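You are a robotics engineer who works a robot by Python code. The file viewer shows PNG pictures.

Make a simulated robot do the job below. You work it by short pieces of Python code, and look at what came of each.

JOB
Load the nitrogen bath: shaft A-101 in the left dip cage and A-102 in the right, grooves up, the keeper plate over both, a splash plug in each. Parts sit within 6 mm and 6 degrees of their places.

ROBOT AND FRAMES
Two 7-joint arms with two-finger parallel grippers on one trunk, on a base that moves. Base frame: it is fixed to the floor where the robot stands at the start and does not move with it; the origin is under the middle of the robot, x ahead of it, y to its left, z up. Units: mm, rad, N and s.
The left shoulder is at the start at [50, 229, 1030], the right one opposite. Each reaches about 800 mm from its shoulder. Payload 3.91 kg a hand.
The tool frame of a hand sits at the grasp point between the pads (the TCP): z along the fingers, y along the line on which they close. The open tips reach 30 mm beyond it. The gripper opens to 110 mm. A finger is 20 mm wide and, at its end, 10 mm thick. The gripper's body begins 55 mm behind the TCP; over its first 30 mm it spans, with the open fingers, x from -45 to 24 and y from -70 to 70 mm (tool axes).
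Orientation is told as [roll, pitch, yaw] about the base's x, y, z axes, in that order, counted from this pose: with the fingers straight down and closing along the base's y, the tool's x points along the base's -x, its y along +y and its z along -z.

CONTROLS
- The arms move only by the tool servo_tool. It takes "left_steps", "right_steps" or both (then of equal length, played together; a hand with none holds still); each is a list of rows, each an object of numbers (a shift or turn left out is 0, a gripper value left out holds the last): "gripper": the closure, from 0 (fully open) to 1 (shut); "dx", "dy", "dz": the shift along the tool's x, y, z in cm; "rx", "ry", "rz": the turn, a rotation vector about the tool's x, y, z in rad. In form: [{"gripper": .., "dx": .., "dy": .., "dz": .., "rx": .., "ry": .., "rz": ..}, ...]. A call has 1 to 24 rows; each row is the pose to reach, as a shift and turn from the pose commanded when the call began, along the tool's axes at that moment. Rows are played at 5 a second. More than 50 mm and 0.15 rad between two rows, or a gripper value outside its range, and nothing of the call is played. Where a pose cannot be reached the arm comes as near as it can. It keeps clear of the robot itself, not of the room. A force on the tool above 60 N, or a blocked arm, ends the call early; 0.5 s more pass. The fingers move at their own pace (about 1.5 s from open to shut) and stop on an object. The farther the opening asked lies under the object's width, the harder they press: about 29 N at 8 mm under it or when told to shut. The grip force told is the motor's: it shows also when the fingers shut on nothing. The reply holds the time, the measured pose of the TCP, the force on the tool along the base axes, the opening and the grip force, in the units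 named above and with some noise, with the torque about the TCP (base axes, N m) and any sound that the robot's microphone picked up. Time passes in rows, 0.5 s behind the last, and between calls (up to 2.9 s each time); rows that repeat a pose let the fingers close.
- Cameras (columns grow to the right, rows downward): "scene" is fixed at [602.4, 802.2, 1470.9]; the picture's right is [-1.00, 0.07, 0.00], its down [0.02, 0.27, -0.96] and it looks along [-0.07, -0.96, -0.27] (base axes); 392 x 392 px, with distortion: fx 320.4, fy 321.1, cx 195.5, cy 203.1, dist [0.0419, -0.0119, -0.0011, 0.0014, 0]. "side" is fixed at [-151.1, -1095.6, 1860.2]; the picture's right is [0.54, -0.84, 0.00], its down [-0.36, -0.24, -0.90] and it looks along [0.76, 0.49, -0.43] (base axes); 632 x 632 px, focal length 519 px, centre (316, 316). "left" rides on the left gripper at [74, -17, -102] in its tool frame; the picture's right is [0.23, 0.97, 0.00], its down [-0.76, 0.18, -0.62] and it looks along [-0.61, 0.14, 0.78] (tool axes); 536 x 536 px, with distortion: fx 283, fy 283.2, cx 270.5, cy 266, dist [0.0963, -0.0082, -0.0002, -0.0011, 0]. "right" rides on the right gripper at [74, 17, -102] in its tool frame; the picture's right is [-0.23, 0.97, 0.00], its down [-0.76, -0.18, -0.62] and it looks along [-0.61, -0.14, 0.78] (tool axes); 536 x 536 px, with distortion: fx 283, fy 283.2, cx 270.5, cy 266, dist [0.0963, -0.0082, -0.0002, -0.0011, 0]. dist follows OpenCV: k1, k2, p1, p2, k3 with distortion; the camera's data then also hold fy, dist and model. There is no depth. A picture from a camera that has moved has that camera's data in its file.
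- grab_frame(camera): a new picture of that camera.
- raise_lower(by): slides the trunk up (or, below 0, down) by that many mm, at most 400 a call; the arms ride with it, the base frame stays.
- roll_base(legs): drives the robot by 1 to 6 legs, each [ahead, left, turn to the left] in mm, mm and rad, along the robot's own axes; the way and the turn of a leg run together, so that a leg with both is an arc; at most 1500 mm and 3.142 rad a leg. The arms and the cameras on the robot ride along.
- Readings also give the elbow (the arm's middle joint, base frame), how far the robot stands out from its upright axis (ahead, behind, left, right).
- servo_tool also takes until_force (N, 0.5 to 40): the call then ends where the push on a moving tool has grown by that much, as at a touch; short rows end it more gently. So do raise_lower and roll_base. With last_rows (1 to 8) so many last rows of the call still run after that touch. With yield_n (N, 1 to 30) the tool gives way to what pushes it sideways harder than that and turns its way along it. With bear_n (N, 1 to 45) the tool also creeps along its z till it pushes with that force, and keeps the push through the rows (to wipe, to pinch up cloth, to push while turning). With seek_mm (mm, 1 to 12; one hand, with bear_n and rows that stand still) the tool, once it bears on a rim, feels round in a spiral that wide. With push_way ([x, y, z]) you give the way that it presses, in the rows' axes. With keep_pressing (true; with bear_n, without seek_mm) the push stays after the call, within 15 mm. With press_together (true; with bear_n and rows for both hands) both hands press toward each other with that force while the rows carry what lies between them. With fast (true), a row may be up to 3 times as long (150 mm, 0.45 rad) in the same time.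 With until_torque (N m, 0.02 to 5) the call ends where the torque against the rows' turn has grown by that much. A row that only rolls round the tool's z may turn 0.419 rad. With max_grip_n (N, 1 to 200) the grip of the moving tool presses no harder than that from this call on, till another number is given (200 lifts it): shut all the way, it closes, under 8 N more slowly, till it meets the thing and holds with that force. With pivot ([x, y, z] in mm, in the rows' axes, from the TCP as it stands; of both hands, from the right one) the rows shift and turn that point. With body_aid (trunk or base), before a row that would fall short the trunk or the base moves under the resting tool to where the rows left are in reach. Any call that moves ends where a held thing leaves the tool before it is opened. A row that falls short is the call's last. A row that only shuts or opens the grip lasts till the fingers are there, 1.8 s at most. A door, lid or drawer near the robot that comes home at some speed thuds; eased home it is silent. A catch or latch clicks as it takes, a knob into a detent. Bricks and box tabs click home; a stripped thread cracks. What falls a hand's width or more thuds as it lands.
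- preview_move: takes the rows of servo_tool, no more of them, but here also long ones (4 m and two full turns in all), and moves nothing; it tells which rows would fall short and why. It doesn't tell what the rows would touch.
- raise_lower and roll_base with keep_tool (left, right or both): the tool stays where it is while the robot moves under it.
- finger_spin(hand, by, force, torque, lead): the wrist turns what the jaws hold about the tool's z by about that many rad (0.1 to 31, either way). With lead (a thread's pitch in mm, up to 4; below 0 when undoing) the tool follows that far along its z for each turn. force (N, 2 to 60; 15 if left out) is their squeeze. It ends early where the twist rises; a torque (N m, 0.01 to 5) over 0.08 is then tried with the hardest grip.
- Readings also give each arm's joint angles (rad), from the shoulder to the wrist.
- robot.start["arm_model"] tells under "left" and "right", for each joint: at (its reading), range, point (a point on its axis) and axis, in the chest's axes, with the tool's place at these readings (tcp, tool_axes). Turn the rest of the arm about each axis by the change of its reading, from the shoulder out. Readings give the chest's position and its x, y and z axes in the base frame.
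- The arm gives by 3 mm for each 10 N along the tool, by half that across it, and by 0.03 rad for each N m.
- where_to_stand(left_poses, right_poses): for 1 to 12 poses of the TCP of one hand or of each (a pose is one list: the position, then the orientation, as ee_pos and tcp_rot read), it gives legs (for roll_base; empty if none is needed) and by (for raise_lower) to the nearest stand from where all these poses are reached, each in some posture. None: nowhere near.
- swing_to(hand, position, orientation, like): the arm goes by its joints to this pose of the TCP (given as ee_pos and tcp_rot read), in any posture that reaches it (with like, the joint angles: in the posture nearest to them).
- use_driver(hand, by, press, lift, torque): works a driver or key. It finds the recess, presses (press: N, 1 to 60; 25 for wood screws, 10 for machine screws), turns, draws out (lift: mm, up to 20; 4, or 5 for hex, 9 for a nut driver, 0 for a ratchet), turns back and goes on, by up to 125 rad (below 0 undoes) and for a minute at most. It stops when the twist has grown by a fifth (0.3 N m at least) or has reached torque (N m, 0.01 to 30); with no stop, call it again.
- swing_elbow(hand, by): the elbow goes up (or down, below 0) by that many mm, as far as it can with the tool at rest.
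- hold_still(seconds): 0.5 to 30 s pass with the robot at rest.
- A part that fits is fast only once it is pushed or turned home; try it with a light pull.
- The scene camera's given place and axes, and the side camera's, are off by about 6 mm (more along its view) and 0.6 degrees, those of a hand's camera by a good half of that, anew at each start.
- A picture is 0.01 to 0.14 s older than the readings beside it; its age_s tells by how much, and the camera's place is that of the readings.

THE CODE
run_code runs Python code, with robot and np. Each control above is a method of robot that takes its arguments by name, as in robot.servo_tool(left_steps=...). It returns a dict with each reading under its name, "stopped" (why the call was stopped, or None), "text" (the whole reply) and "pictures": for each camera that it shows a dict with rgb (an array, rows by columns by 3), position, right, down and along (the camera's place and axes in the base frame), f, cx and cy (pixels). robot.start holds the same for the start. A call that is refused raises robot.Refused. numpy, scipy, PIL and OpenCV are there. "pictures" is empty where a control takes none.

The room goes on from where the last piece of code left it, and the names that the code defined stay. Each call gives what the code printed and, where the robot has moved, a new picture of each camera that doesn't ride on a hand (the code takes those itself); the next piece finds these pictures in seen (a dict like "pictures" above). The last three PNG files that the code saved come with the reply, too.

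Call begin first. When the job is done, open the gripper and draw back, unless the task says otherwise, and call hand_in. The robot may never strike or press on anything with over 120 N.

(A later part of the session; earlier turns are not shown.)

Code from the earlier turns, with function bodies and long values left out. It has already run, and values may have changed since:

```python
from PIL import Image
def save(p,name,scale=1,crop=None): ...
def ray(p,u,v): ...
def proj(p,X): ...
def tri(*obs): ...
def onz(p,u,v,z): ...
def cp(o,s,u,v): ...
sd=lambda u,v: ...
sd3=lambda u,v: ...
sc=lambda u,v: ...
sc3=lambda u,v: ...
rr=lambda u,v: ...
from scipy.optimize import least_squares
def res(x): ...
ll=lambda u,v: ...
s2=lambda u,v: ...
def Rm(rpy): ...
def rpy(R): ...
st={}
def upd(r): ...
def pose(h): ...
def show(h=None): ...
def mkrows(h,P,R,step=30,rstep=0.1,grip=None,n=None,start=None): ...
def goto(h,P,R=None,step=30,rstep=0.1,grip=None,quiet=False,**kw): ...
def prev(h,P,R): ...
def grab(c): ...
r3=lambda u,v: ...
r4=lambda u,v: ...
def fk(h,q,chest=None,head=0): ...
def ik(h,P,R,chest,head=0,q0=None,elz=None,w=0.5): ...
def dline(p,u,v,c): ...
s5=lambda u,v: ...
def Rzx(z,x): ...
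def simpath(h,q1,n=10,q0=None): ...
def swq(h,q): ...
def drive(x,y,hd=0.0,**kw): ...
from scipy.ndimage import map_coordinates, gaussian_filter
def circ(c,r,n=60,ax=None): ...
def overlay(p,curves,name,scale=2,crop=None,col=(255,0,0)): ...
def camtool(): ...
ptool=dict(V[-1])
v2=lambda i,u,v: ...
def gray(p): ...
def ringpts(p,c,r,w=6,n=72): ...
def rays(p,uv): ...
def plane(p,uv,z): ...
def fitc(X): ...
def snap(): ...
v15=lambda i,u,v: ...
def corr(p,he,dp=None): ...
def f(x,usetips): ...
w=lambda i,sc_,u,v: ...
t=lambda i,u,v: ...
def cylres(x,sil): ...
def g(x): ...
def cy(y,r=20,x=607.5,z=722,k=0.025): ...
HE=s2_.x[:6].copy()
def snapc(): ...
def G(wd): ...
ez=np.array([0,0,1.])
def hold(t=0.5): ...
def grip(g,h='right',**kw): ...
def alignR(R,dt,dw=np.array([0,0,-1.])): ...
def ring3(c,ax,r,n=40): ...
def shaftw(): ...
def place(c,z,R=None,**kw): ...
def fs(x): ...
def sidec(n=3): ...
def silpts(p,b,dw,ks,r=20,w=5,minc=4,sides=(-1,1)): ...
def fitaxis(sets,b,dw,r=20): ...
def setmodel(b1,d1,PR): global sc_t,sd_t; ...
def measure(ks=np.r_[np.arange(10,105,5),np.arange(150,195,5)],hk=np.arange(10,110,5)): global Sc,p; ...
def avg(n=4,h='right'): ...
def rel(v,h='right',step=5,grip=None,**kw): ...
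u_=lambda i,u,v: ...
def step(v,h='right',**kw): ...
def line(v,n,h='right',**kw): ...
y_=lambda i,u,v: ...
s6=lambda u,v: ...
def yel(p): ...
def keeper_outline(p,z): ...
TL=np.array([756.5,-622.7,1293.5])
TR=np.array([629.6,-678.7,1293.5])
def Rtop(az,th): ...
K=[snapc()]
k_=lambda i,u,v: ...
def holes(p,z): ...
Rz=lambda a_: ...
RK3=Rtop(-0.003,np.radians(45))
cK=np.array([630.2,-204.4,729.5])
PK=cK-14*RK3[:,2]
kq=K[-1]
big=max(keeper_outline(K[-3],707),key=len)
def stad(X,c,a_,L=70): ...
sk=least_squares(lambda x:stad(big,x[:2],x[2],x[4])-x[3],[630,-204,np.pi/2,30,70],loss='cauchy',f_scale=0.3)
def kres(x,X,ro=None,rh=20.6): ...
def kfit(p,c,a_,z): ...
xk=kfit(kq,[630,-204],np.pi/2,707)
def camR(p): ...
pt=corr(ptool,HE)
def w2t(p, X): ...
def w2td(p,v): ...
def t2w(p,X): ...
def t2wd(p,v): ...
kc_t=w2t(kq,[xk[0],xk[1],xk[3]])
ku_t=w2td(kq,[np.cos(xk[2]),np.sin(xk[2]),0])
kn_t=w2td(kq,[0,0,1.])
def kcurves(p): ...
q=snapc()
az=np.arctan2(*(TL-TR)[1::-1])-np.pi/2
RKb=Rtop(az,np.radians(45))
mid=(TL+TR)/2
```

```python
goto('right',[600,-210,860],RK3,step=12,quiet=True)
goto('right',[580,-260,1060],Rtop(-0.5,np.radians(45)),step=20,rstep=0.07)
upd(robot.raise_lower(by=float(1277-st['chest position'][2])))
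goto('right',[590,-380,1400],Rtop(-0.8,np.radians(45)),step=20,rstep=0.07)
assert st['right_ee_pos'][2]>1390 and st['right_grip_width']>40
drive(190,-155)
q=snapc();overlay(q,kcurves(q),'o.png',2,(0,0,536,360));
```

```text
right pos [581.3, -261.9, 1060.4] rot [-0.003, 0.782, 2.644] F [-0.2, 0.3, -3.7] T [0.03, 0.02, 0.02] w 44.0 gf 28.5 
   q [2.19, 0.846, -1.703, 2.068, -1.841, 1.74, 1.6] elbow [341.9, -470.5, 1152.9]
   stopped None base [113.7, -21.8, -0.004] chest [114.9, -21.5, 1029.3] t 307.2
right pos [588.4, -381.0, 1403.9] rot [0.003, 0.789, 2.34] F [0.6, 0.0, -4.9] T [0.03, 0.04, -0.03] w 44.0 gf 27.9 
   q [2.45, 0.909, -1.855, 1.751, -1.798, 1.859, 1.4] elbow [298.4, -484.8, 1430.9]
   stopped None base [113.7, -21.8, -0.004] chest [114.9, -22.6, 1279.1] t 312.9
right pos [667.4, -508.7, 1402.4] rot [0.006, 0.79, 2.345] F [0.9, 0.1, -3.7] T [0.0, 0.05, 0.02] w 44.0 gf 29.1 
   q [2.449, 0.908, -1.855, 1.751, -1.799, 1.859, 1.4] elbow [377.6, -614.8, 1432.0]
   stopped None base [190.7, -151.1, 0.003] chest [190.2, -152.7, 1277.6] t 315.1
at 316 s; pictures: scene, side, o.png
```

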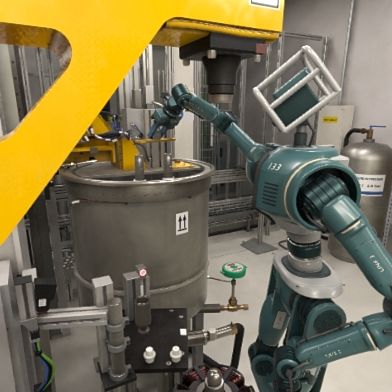

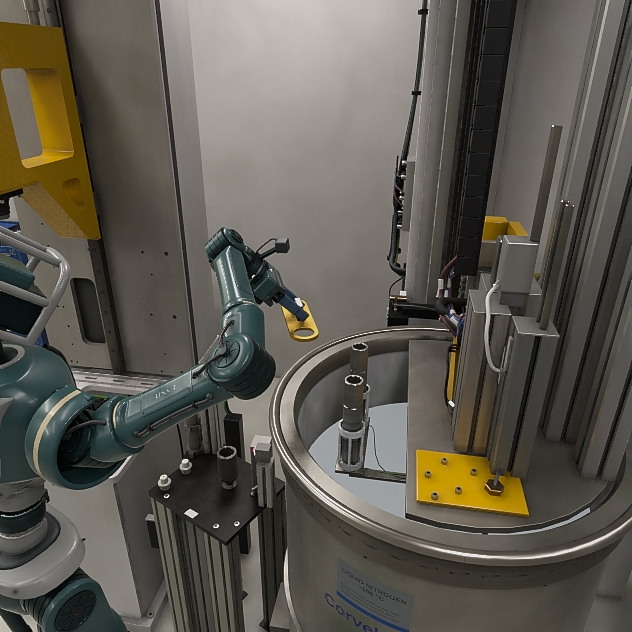

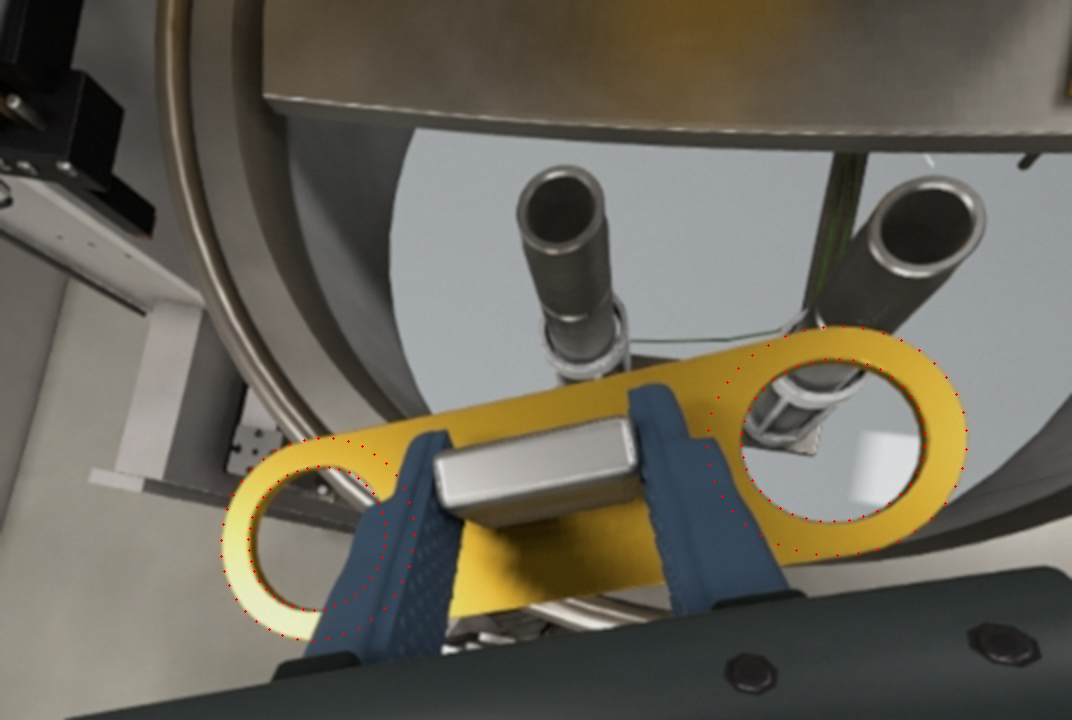

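```python
def Rkeep(ang):  # tool rotation that lays the keeper level along angle ang
    A=np.stack([ku_t,np.cross(kn_t,ku_t),kn_t],1);u=np.array([np.cos(ang),np.sin(ang),0]);B=np.stack([u,np.cross(ez,u),ez],1);return B@A.T
ang=np.arctan2(*(TL-TR)[1::-1]);RKb=Rkeep(ang);print(rpy(RKb),rpy(Rtop(az,np.radians(45))))
fwd=np.array([np.cos(az),np.sin(az),0])
def kgo(c,z,R=None,**kw):
    R=RKb if R is None else R;return goto('right',np.r_[c[:2],z]-R@kc_t,R,**kw)
kgo(mid-60*fwd,1345,step=15,rstep=0.06,quiet=True);kgo(mid-60*fwd,1316,step=8,until_force=4)
def borepts(p,c,r=14,w=3.5,n=72,th=12):
    g=gray(p);out=[];a=p['rgb'].astype(float);col=gaussian_filter(np.abs(a[...,0]-a[...,2]),1.2)
    for t_ in np.linspace(0,2*np.pi,n,endpoint=False):
        rs=np.linspace(r-w,r+w,57);X=np.array(c)+rs[:,None]*np.array([np.cos(t_),np.sin(t_),0]);uv=proj(p,X)
        if (uv<2).any():continue
        val=map_coordinates(g,[uv[:,1],uv[:,0]],order=3);cl=map_coordinates(col,[uv[:,1],uv[:,0]],order=1)
        if cl.max()>28: continue
        lo=np.minimum.accumulate(val);j=np.argmax(val-lo>th)
        if j>0: out.append(uv[j])
    return np.array(out)
def bore(p,c,z=1293.0):
    c=np.r_[c[:2],z];r=14
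    for it in range(3):
        uv=borepts(p,c,r,w=5 if it==0 else 3);x,e=fitc(plane(p,uv,z));c=np.r_[x[:2],z];r=x[2]
    print('bore',x.round(2),round(e,2),len(uv));return c
q=snapc();bl=bore(q,TL);br=bore(q,TR);print(np.linalg.norm(bl-br))
overlay(q,kcurves(q)+[circ(bl,14,30),circ(br,14,30),circ(bl,20,30),circ(br,20,30)],'o.png',2.6,(90,60,500,340));
```

```text
[-0.00263199  0.79028033  1.99041132] [0.         0.78539816 1.98638542]
right pos [664.7, -586.4, 1347.9] rot [-0.011, 0.79, 1.981] F [0.8, -0.8, -4.7] T [0.01, 0.01, -0.01] w 44.0 gf 29.1 
   q [2.428, 0.99, -2.039, 1.721, -1.906, 1.892, 1.607] elbow [367.8, -633.6, 1410.5]
   stopped None base [190.9, -151.3, 0.003] chest [190.7, -155.3, 1277.0] t 319.3
bore [ 756.42 -622.95   13.85] 0.12 72
bore [ 629.88 -679.56   13.97] 0.16 72
138.6196003694282
at 320 s; pictures: scene, side, o.png
```

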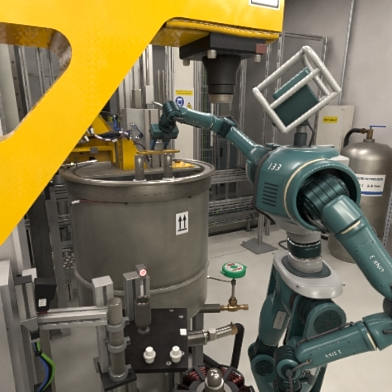

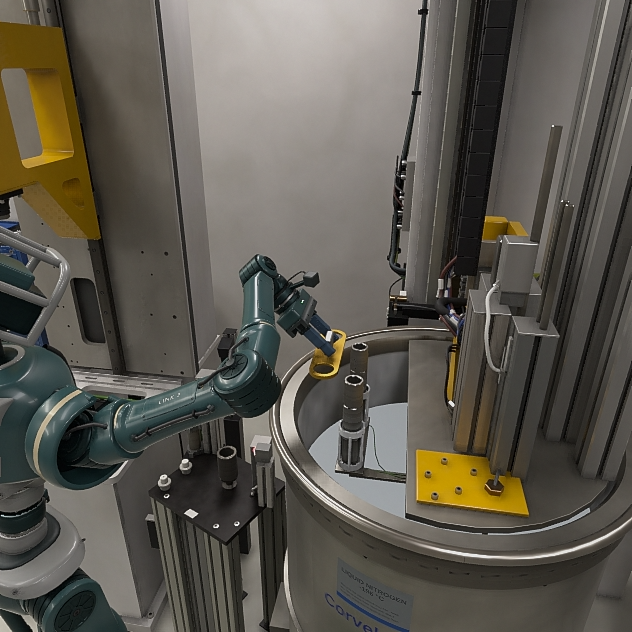

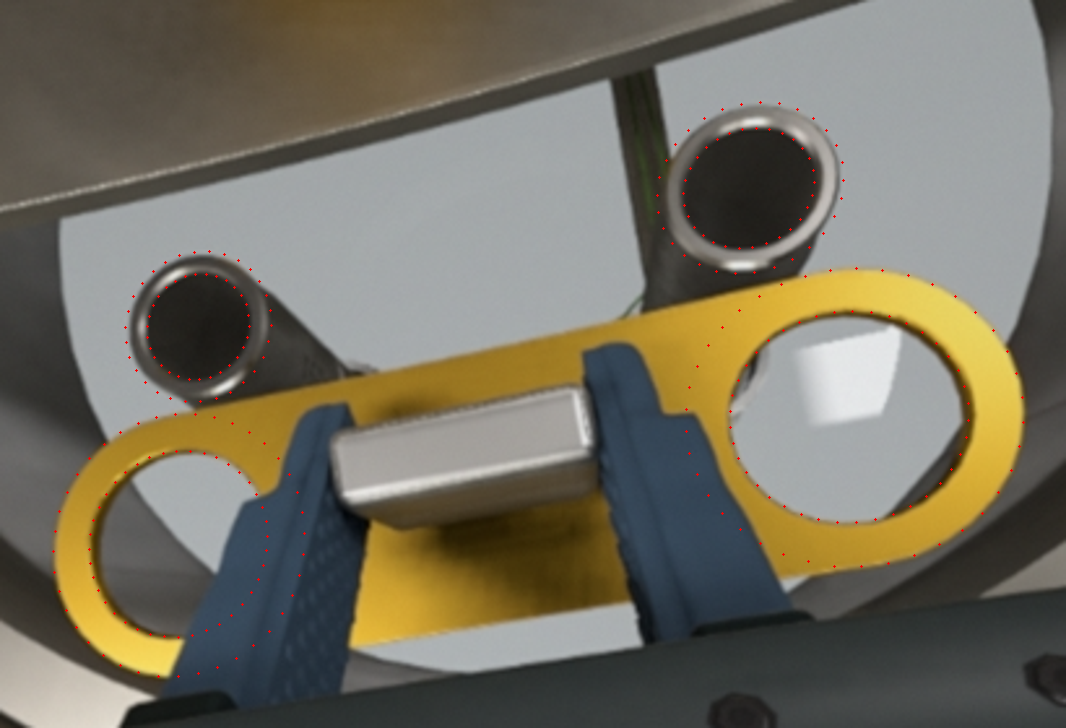

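```python
def toolpose(p):
    R=camR(p)@camR(pt).T;return p['position']-R@pt['position'],R
def relmove(p,Pt,Rt_,n=None,step=8,**kw):
    rows=mkrows('right',Pt,Rt_,step=step,rstep=0.03,n=n,start=toolpose(p))
    r=upd(robot.servo_tool(right_steps=rows,**kw));print(st['right_ee_pos'],st['right_ft_force'],st['right_ft_torque'],r['stopped']);return r
def kalign(p,bl,br,z,**kw):
    a_=np.arctan2(*(bl-br)[1::-1]);R=Rkeep(a_);c=(bl+br)/2
    return relmove(p,np.r_[c[:2],z]-R@kc_t,R,**kw)
def kstate(p):
    c=t2w(p,kc_t);u=t2wd(p,ku_t);n=t2wd(p,kn_t);print('keeper L',(c+70*u).round(2),'R',(c-70*u).round(2),'n',n.round(3));return c+70*u,c-70*u
kstate(q)
kalign(q,bl,br,1308,until_force=4)
q=snapc();kstate(q);bl2=bore(q,bl);br2=bore(q,br)
overlay(q,[circ(bl2,14,30),circ(br2,14,30)],'o.png',2.6,(90,100,500,340));
Sc=sidec();save(Sc,'o2.png',7,(310,310,400,420))
```

```text
keeper L [ 731.83 -568.58 1315.97] R [ 603.49 -624.51 1315.  ] n [-0.007 -0.002  1.   ]
[689.2, -641.7, 1340.2] [-0.2, -0.2, -4.1] [0.04, 0.0, 0.01] None
keeper L [ 756.54 -623.17 1308.56] R [ 628.73 -680.31 1308.41] n [-0.003  0.003  1.   ]
bore [ 756.82 -623.51   14.3 ] 0.3 38
bore [ 629.86 -680.3    14.71] 0.3 45
at 323 s; pictures: scene, side, o.png, o2.png
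```

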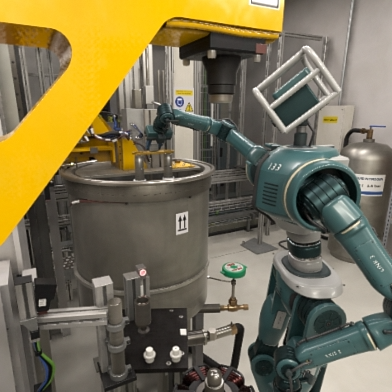

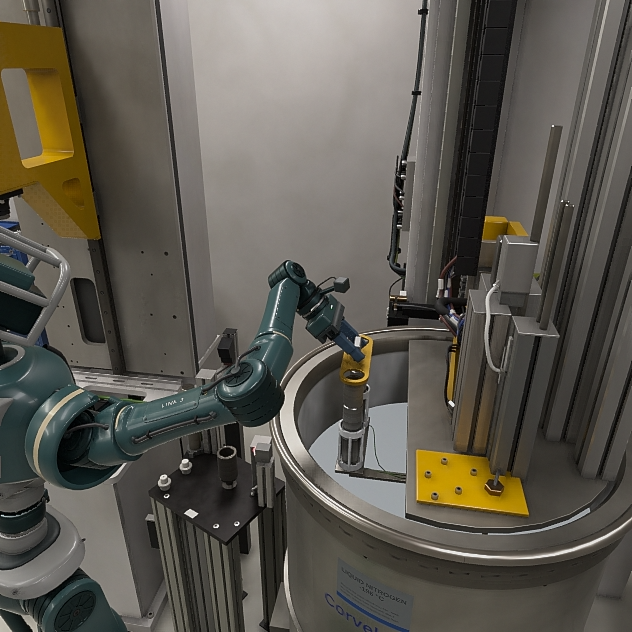

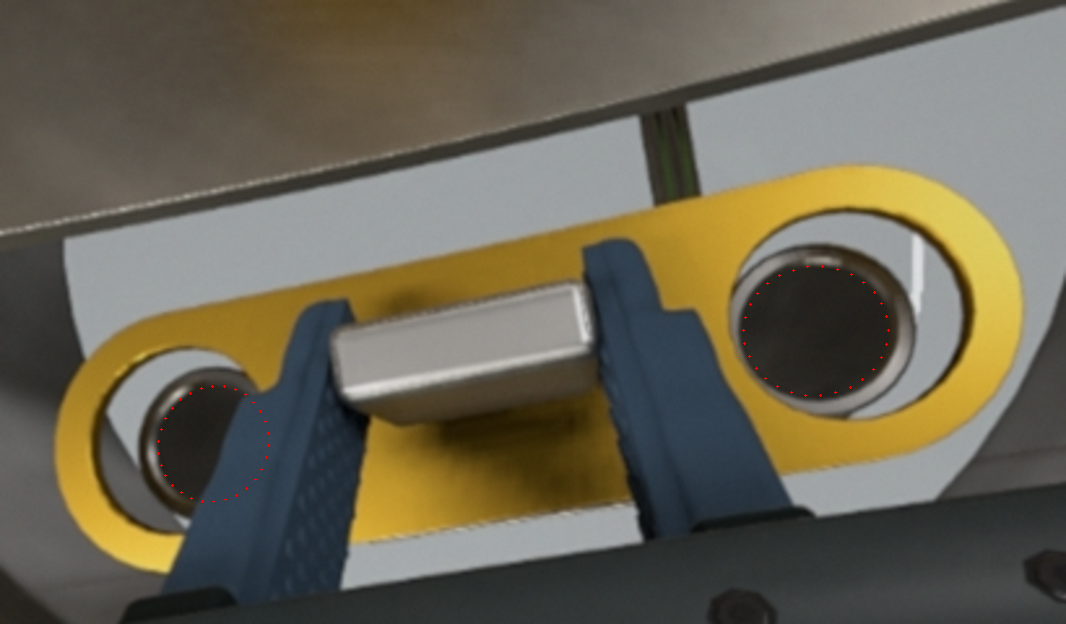

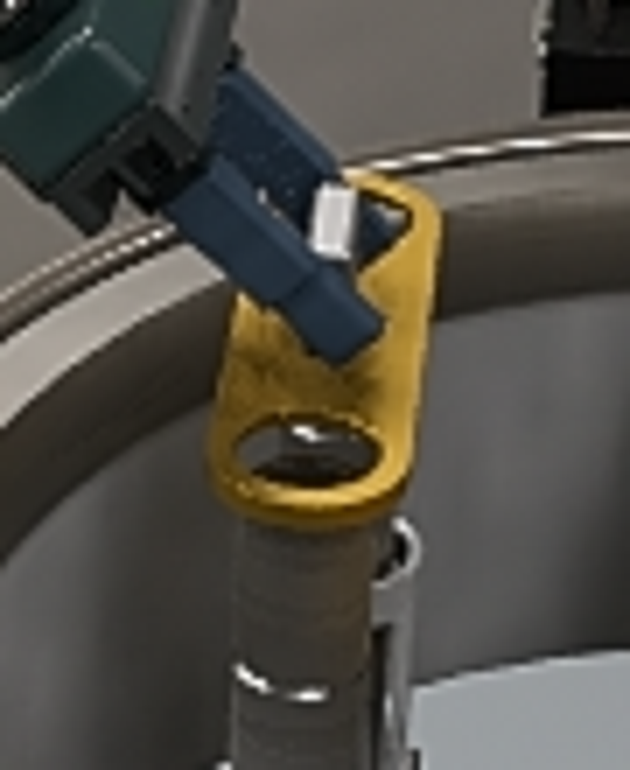

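```python
kalign(q,bl2,br2,1302,n=3,until_force=3)
q=snapc();kstate(q);bl2=bore(q,bl);br2=bore(q,br)
r=line([0,0,-20],12,until_force=3.5)
q=snapc();kstate(q);print(st['right_mean force'])
overlay(q,kcurves(q),'o.png',2.6,(90,100,500,340));
Sc=sidec();save(Sc,'o2.png',7,(310,310,400,420))
```

```text
[689.9, -641.5, 1334.2] [1.1, -1.0, -4.2] [0.02, 0.02, 0.03] None
keeper L [ 758.85 -624.48 1301.51] R [ 631.09 -681.71 1302.36] n [0.006 0.002 1.   ]
bore [ 757.16 -624.46   14.23] 0.19 43
bore [ 631.02 -681.1    14.45] 0.29 55
[690.8, -641.2, 1313.8] [0.009, 0.788, 2.004] [-1.4, 0.4, -4.3] [0.03, 0.08, 0.02] 44.0 None
keeper L [ 758.19 -623.61 1282.89] R [ 630.47 -680.94 1283.63] n [0.005 0.002 1.   ]
[0.06, -0.03, -4.11]
at 328 s; pictures: scene, side, o.png, o2.png
```

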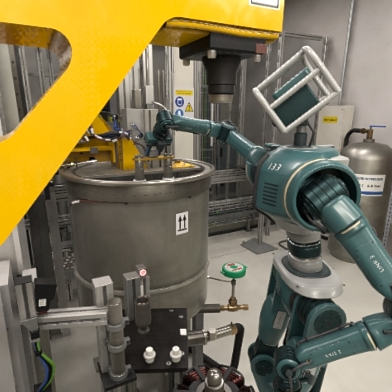

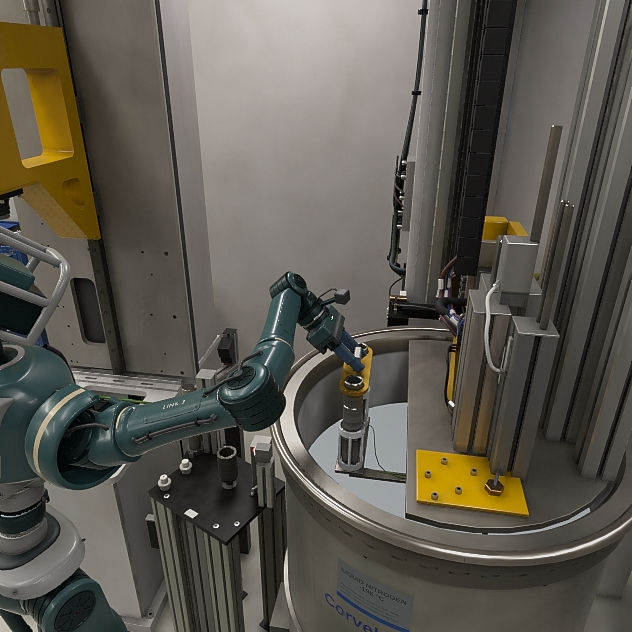

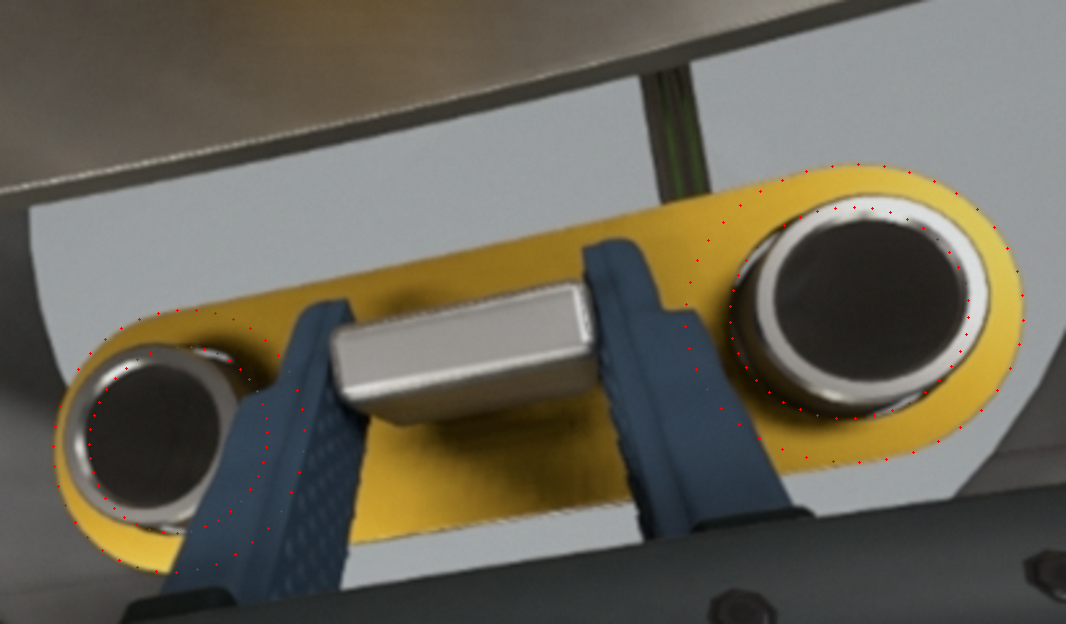

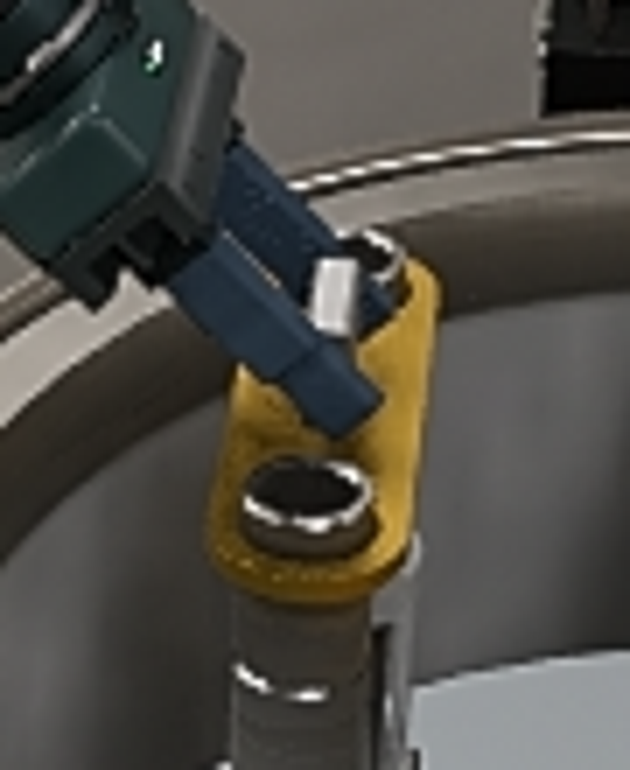

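```python
r=line([0,0,-40],14,until_force=3.5);hold();print(st['right_mean force'])
if not r['stopped']:
    r=line([0,0,-36],14,until_force=3.5);hold();print(st['right_mean force'])
q=snapc();kstate(q)
overlay(q,kcurves(q),'o.png',2,(0,60,536,360));
Sc=sidec();save(Sc,'o2.png',6,(290,310,400,480))
```

```text
[691.3, -640.6, 1273.8] [0.009, 0.79, 2.002] [-1.5, -0.5, -3.9] [0.01, 0.02, -0.06] 44.0 None
[-0.83, -1.33, -3.85]
[691.2, -642.1, 1237.6] [0.009, 0.788, 2.004] [-0.7, -0.6, -4.2] [0.03, 0.0, -0.03] 44.0 None
[-1.11, -1.0, -3.83]
keeper L [ 758.39 -623.63 1205.48] R [ 630.43 -680.43 1206.67] n [0.008 0.003 1.   ]
at 336 s; pictures: scene, side, o.png, o2.png
```

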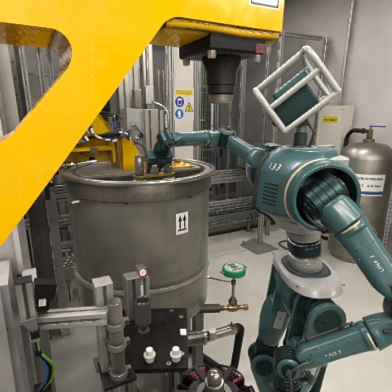

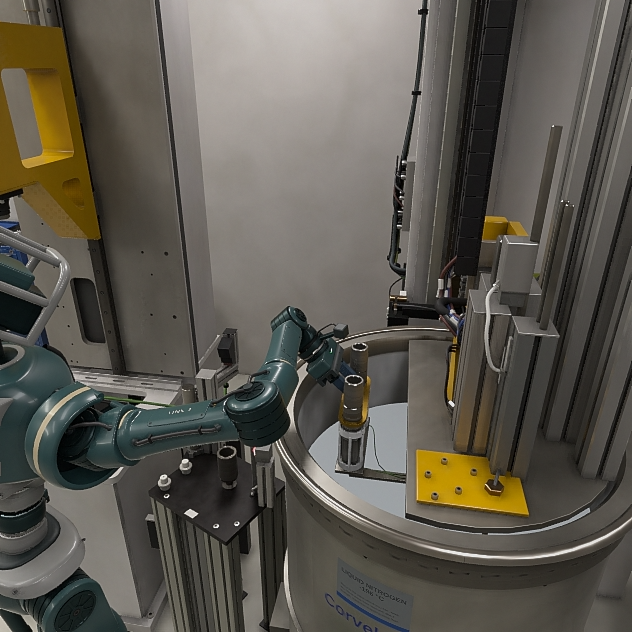

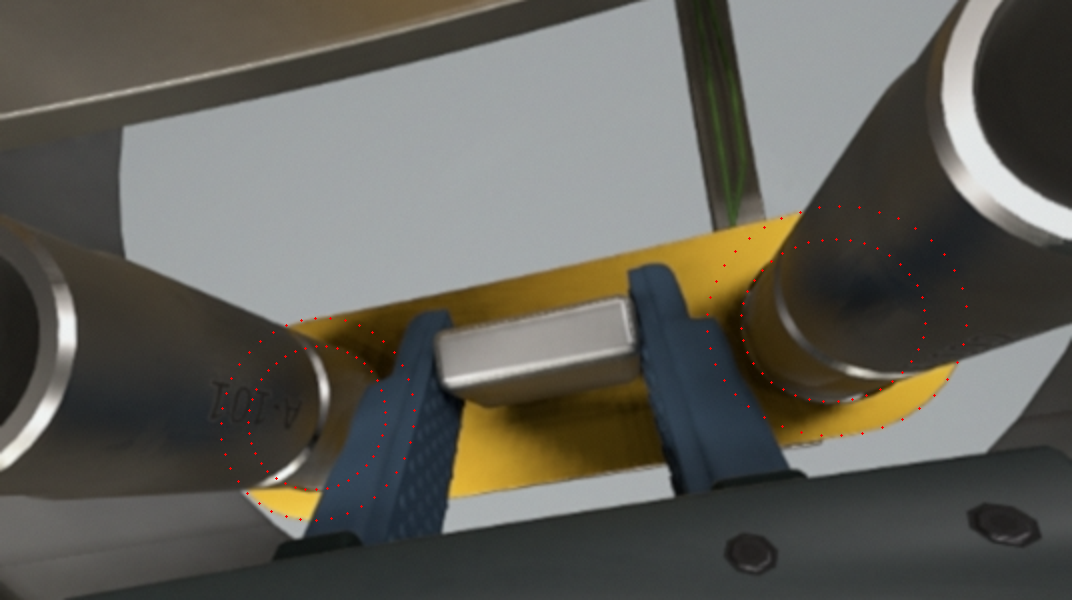

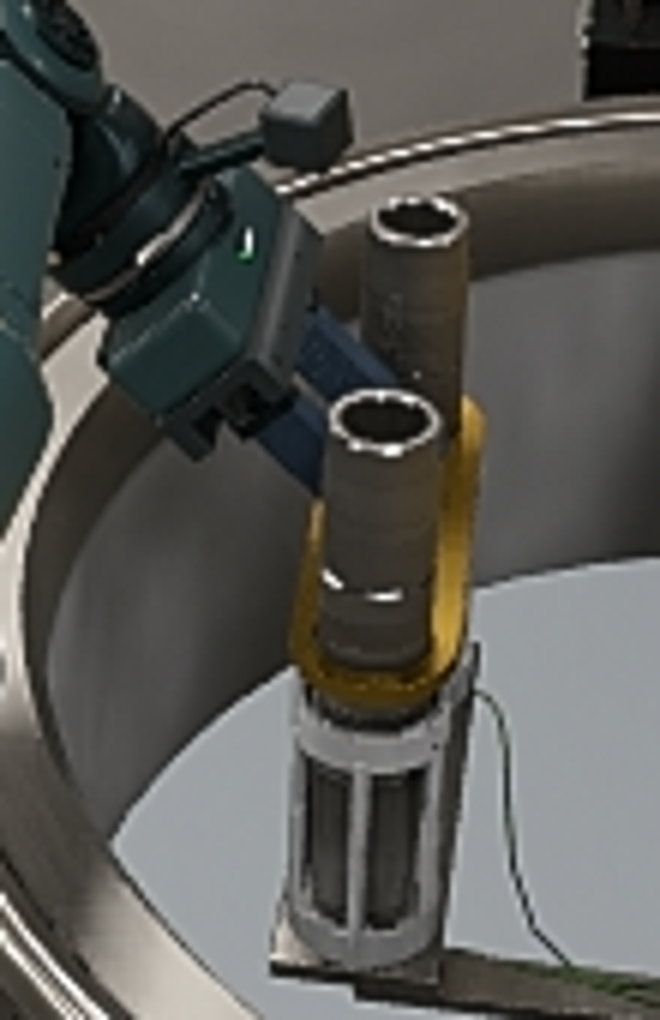

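```python
line([-0.9,-0.6,-5],3,until_force=3.5)
r=line([0,0,-15],12,until_force=4);q=snapc();kstate(q);print(st['right_mean force'])
z_=t2w(q,kc_t)[2]
if r['stopped'] and z_<1195:
    upd(robot.servo_tool(right_steps=[{'gripper':G(w_)} for w_ in (42,46,50,51,51)]));hold();show('right')
    P,R=pose('right');line(-55*R[:,2]+[0,0,10],10,until_force=4)
    q=snapc();save(q,'o.png',2,(0,0,536,360))
Sc=sidec();save(Sc,'o2.png',6,(290,310,400,480))
```

```text
[691.3, -641.2, 1231.5] [0.008, 0.789, 2.004] [-0.7, -0.1, -4.3] [0.02, 0.07, 0.0] 44.0 None
[691.0, -641.8, 1222.9] [-0.001, 0.791, 1.996] [-1.5, 0.9, -4.0] [0.01, -0.03, 0.01] 44.0 stopped in row 11 (right hand): the force on the tool changed by as much as was asked; the commanded pose now lies on the row's line, as far along as the tool got
keeper L [ 758.22 -622.82 1191.83] R [ 630.46 -680.09 1191.86] n [0. 0. 1.]
[-0.4, 0.27, -2.73]
right pos [691.4, -643.3, 1223.5] rot [0.011, 0.787, 2.004] F [-0.2, -0.1, -0.2] T [0.01, 0.01, 0.0] w 50.5 gf 0.1 
   q [2.22, 1.121, -2.152, 1.733, -2.087, 1.632, 1.656] elbow [366.8, -656.2, 1359.9]
   stopped None base [190.9, -151.4, 0.003] chest [190.4, -154.9, 1277.4] t 342.7
[673.5, -606.2, 1271.6] [0.008, 0.789, 2.005] [0.5, 0.1, -0.5] [0.01, -0.01, 0.01] 50.5 None
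at 346 s; pictures: scene, side, o.png, o2.png
```

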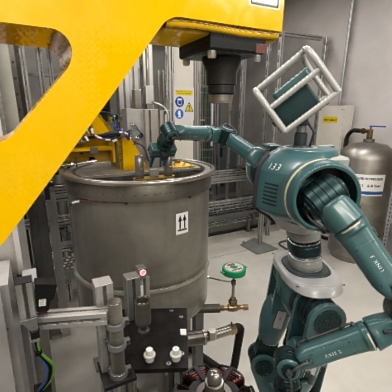

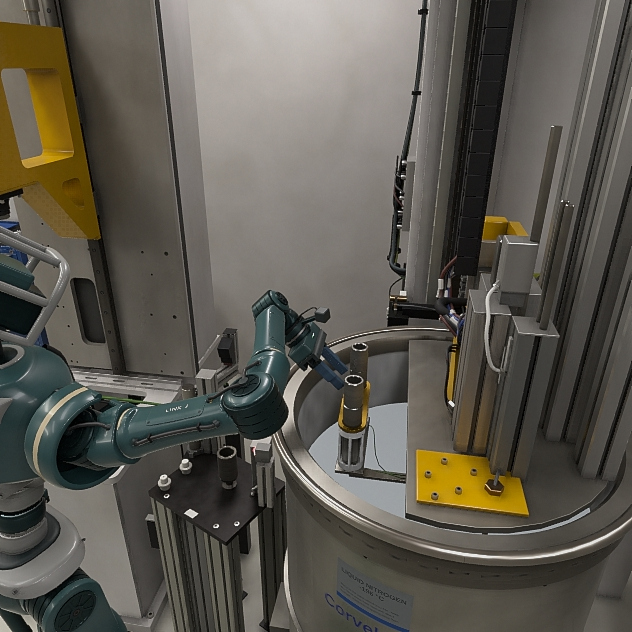

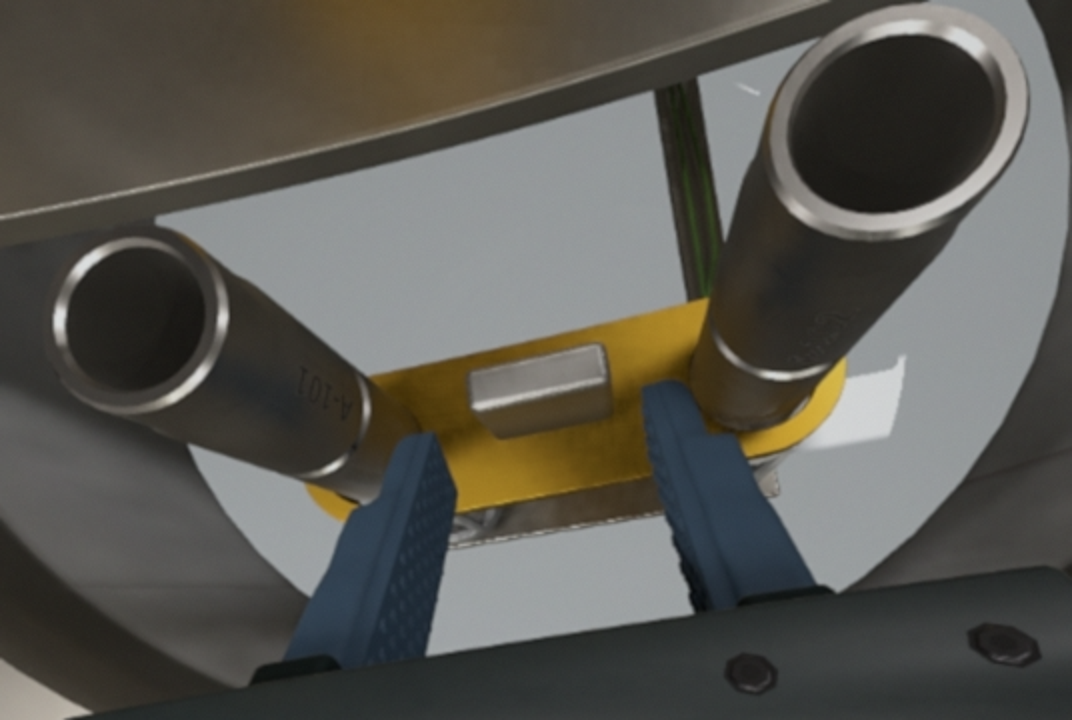

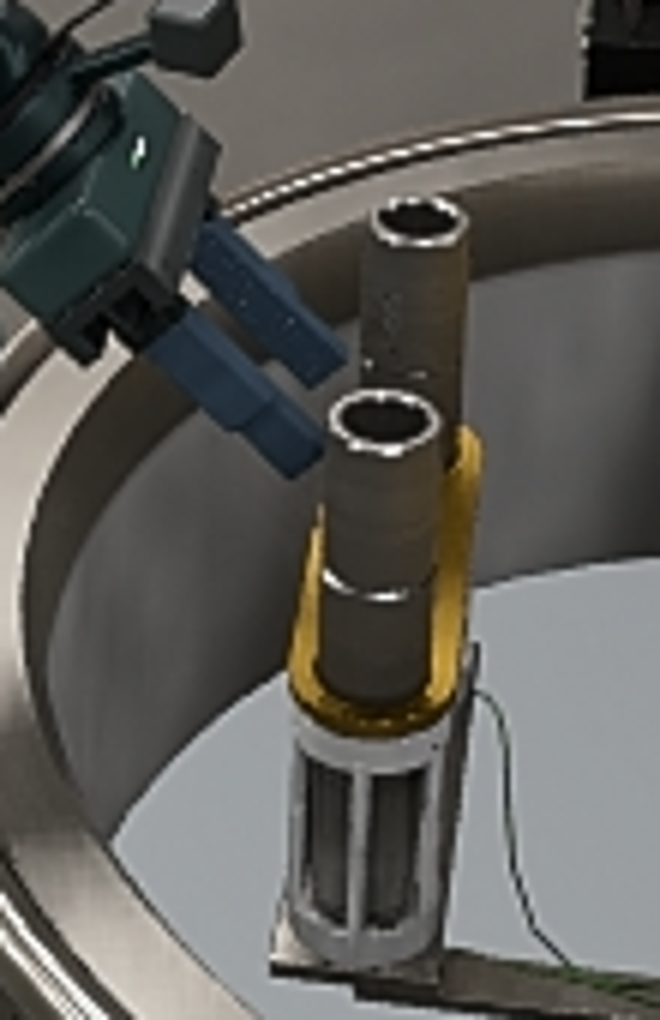

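```python
bl3=bore(q,bl);br3=bore(q,br)
line([-20,40,110],8)
th=np.radians(40)
def to_table():
    goto('right',[650,-510,1390],Rtop(-0.7,th),quiet=True)
    drive(110,-20)
    upd(robot.raise_lower(by=float(1010-st['chest position'][2])))
    goto('right',[560,-220,980],Rtop(-0.2,th),quiet=True)
to_table()
RP=Rtop(0.0,th)
goto('right',[560,-80,820],RP,grip=G(44))
Z=[snapc()];save(Z[-1],'r1.png',2.2,(0,0,536,360))
```

```text
bore [ 757.4  -622.99   14.18] 0.11 72
bore [ 630.19 -679.99   14.26] 0.12 72
[653.5, -565.0, 1382.1] [0.008, 0.787, 2.003] [0.2, 0.2, -0.4] [0.01, 0.0, 0.04] 50.5 None
right pos [570.6, -382.3, 1391.2] rot [0.001, 0.703, 2.441] F [-0.3, -0.1, -1.1] T [-0.04, -0.02, -0.03] w 50.5 gf 0.1 
   q [2.541, 0.974, -1.939, 1.803, -1.674, 1.789, 1.332] elbow [277.7, -499.9, 1429.2]
   stopped None base [111.5, -25.6, -0.004] chest [111.6, -24.8, 1276.7] t 351.4
right pos [559.0, -79.9, 821.7] rot [-0.009, 0.698, 3.136] F [-1.0, -0.1, -0.3] T [0.02, 0.01, -0.02] w 43.5 gf 0.1 
   q [1.892, 0.382, -2.04, 2.142, -2.222, 1.29, 1.943] elbow [446.2, -355.3, 1092.1]
   stopped None base [111.4, -25.4, -0.004] chest [111.7, -25.3, 1010.5] t 359.4
at 360 s; pictures: scene, side, r1.png
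```

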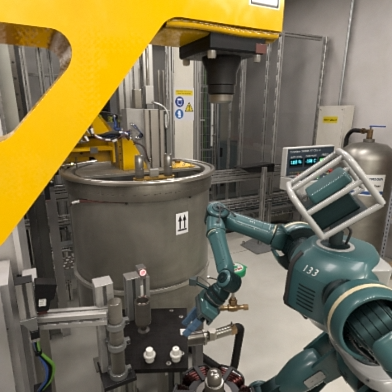

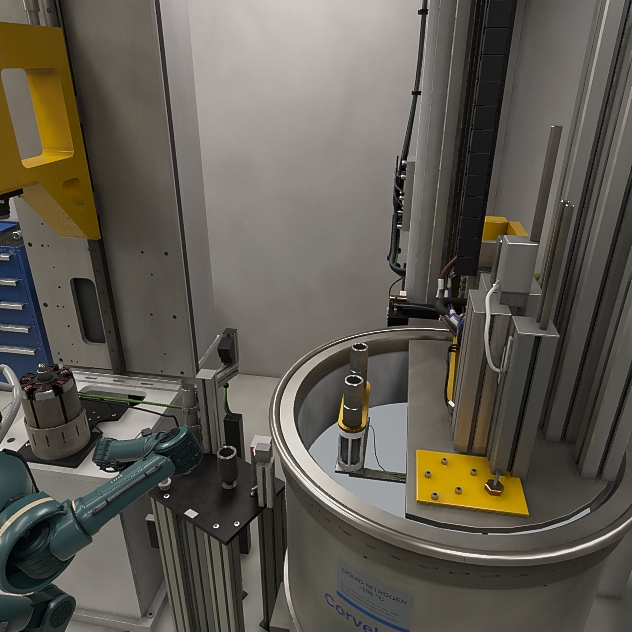

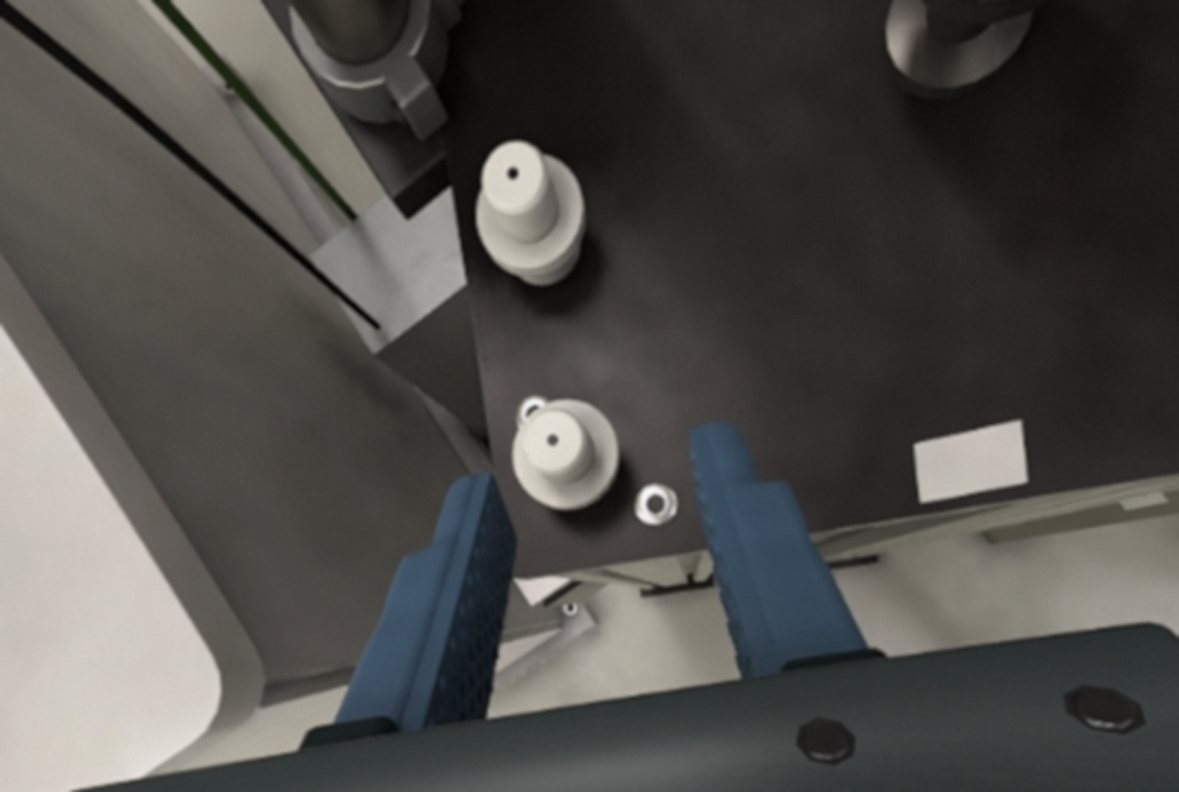

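```python
z_=lambda i,u,v:(Z[i],)+cp((0,0),2.2,u,v)
k2=lambda i,u,v:(K[i],)+cp((0,0),2,u,v)
P1=tri(z_(0,553,440),k_(0,476,656),t(1,734,277),t(2,576,85),t(0,1109,302),k2(3,189,480));P2=tri(z_(0,513,173),k_(0,442,459),t(1,742,497),k_(1,349,610),k2(3,94,237),k2(2,214,672));print(P1,P2)
P1=P1[0];P2=P2[0]
def plugc(c,prof): return [circ(np.array(c)+[0,0,dz],r,36) for dz,r in prof]
prof=[(0,9),(-20,10),(-20,18),(-24,18),(-44,12.5)]
a1=overlay(Z[0],plugc(P2,prof),None,8,(205,55,280,140));a2=overlay(K[3],plugc(P2,prof),None,8,(25,80,115,165))
im=Image.new('RGB',(1320,680));im.paste(a1,(0,0));im.paste(a2,(600,0));im.save('o.png')
overlay(K[4],plugc(P2,prof)+plugc(P1,prof),'o2.png',4,(0,120,120,380));
```

```text
(array([606.1, -62.2, 745. ]), [0.9, 0.6, 0.3, 0.7, 0.1, 0.5]) (array([690.9, -64.4, 744.6]), [0.7, 0.6, 0.6, 0.6, 0.5, 0.8])
at 360 s; pictures: o.png, o2.png
```

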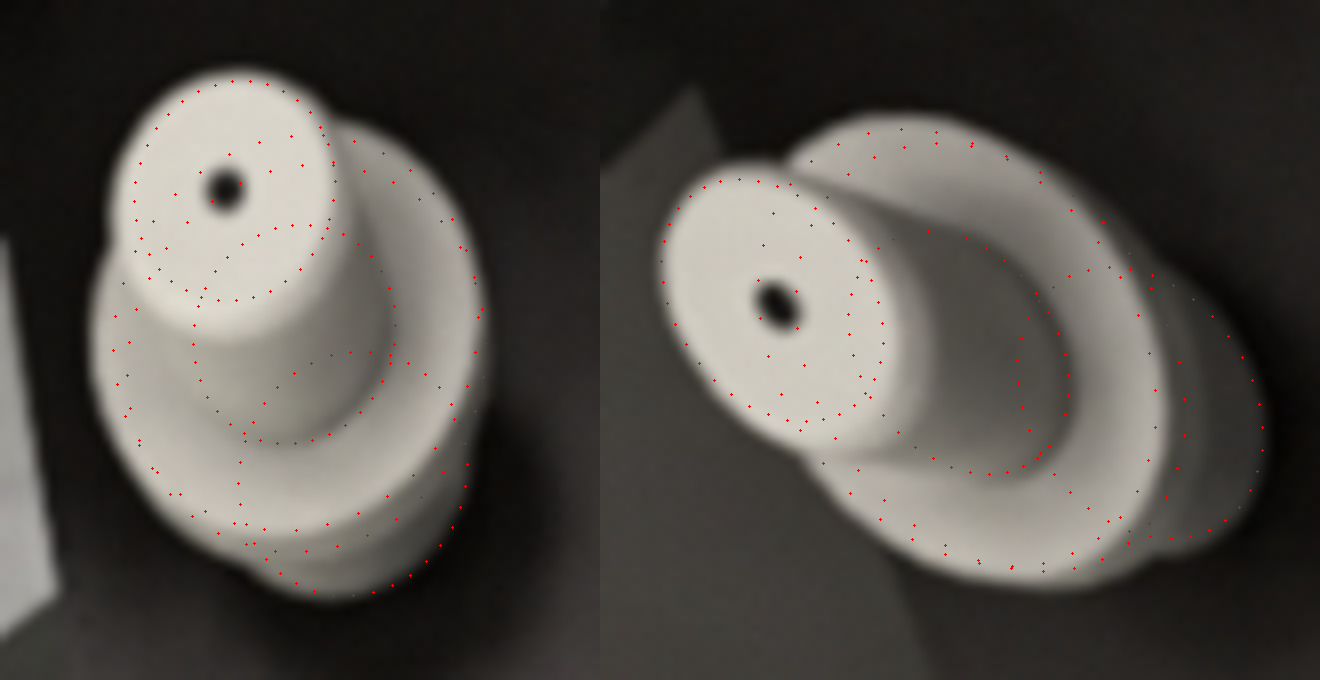

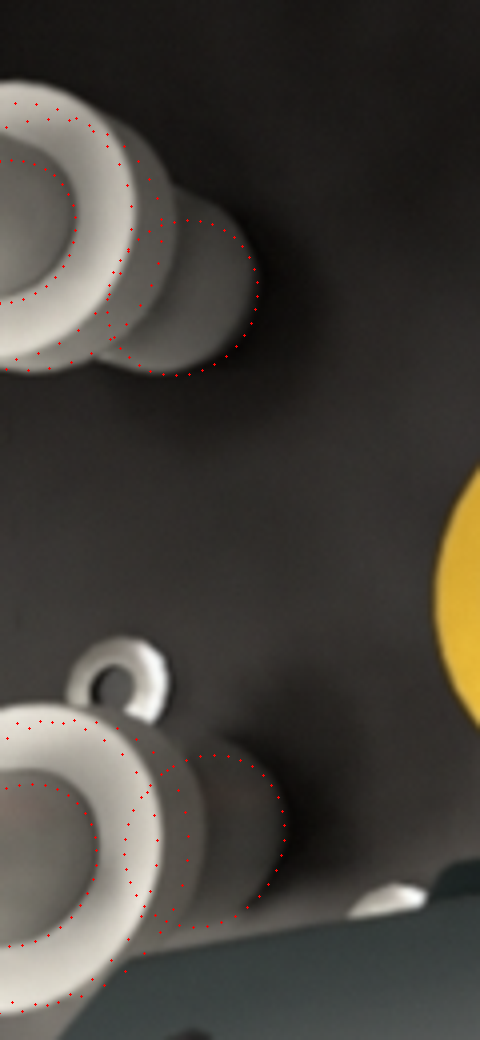

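```python
from scipy import ndimage as ndi
def vent(p,X,rad=9):
    u,v=proj(p,X)[0];g=p['rgb'].astype(float).mean(2);y0,x0=int(round(v))-rad,int(round(u))-rad;w_=g[y0:y0+2*rad+1,x0:x0+2*rad+1]
    bg=np.percentile(w_,70);dk=np.clip(bg-w_,0,None);lab,n=ndi.label(dk>0.35*bg*0.6)
    edge=set(np.r_[lab[0],lab[-1],lab[:,0],lab[:,-1]]);c=[i for i in range(1,n+1) if i not in edge]
    i=max(c,key=lambda i:dk[lab==i].sum());m=ndi.binary_dilation(lab==i);yy,xx=ndi.center_of_mass(dk*m);return (p,x0+xx,y0+yy)
def plug_approach(Pp,RP):
    f_=RP[:,2].copy();f_[2]=0;f_/=np.linalg.norm(f_)
    Pt=np.r_[Pp[:2],757.5]-12.5*f_
    goto('right',Pt+[0,0,35]-10*f_,RP,step=10,grip=G(44),quiet=True)
    q=snapc();m=onz(*vent(q,Pp),745);print('plug',m)
    relmove(q,np.r_[m[:2],770]-12.5*f_,RP,step=6,until_force=4)
    q=snapc();m=onz(*vent(q,m),745);print('plug',m)
    relmove(q,np.r_[m[:2],757.5]-12.5*f_,RP,step=3,until_force=3)
    q=snapc();m=onz(*vent(q,m),745);print('plug',m,toolpose(q)[0].round(1),w2t(q,m).round(1));return q,m
q,m=plug_approach(P1,RP)
overlay(q,[circ(m,10,30),circ(m-[0,0,20],18.7,30)],'o.png',3,(140,120,420,340));
```

```text
plug [605.6 -62.5 745. ]
[594.0, -60.9, 769.6] [0.9, 0.0, 0.1] [-0.01, 0.02, -0.02] None
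plug [605.9 -61.5 745. ]
[595.7, -62.0, 759.2] [-0.2, -0.4, 1.4] [0.0, 0.01, 0.0] None
plug [606.3 -61.9 745. ] [594.1 -62.2 758.7] [ 0.6 -0.3 18.3]
at 365 s; pictures: scene, side, o.png
```

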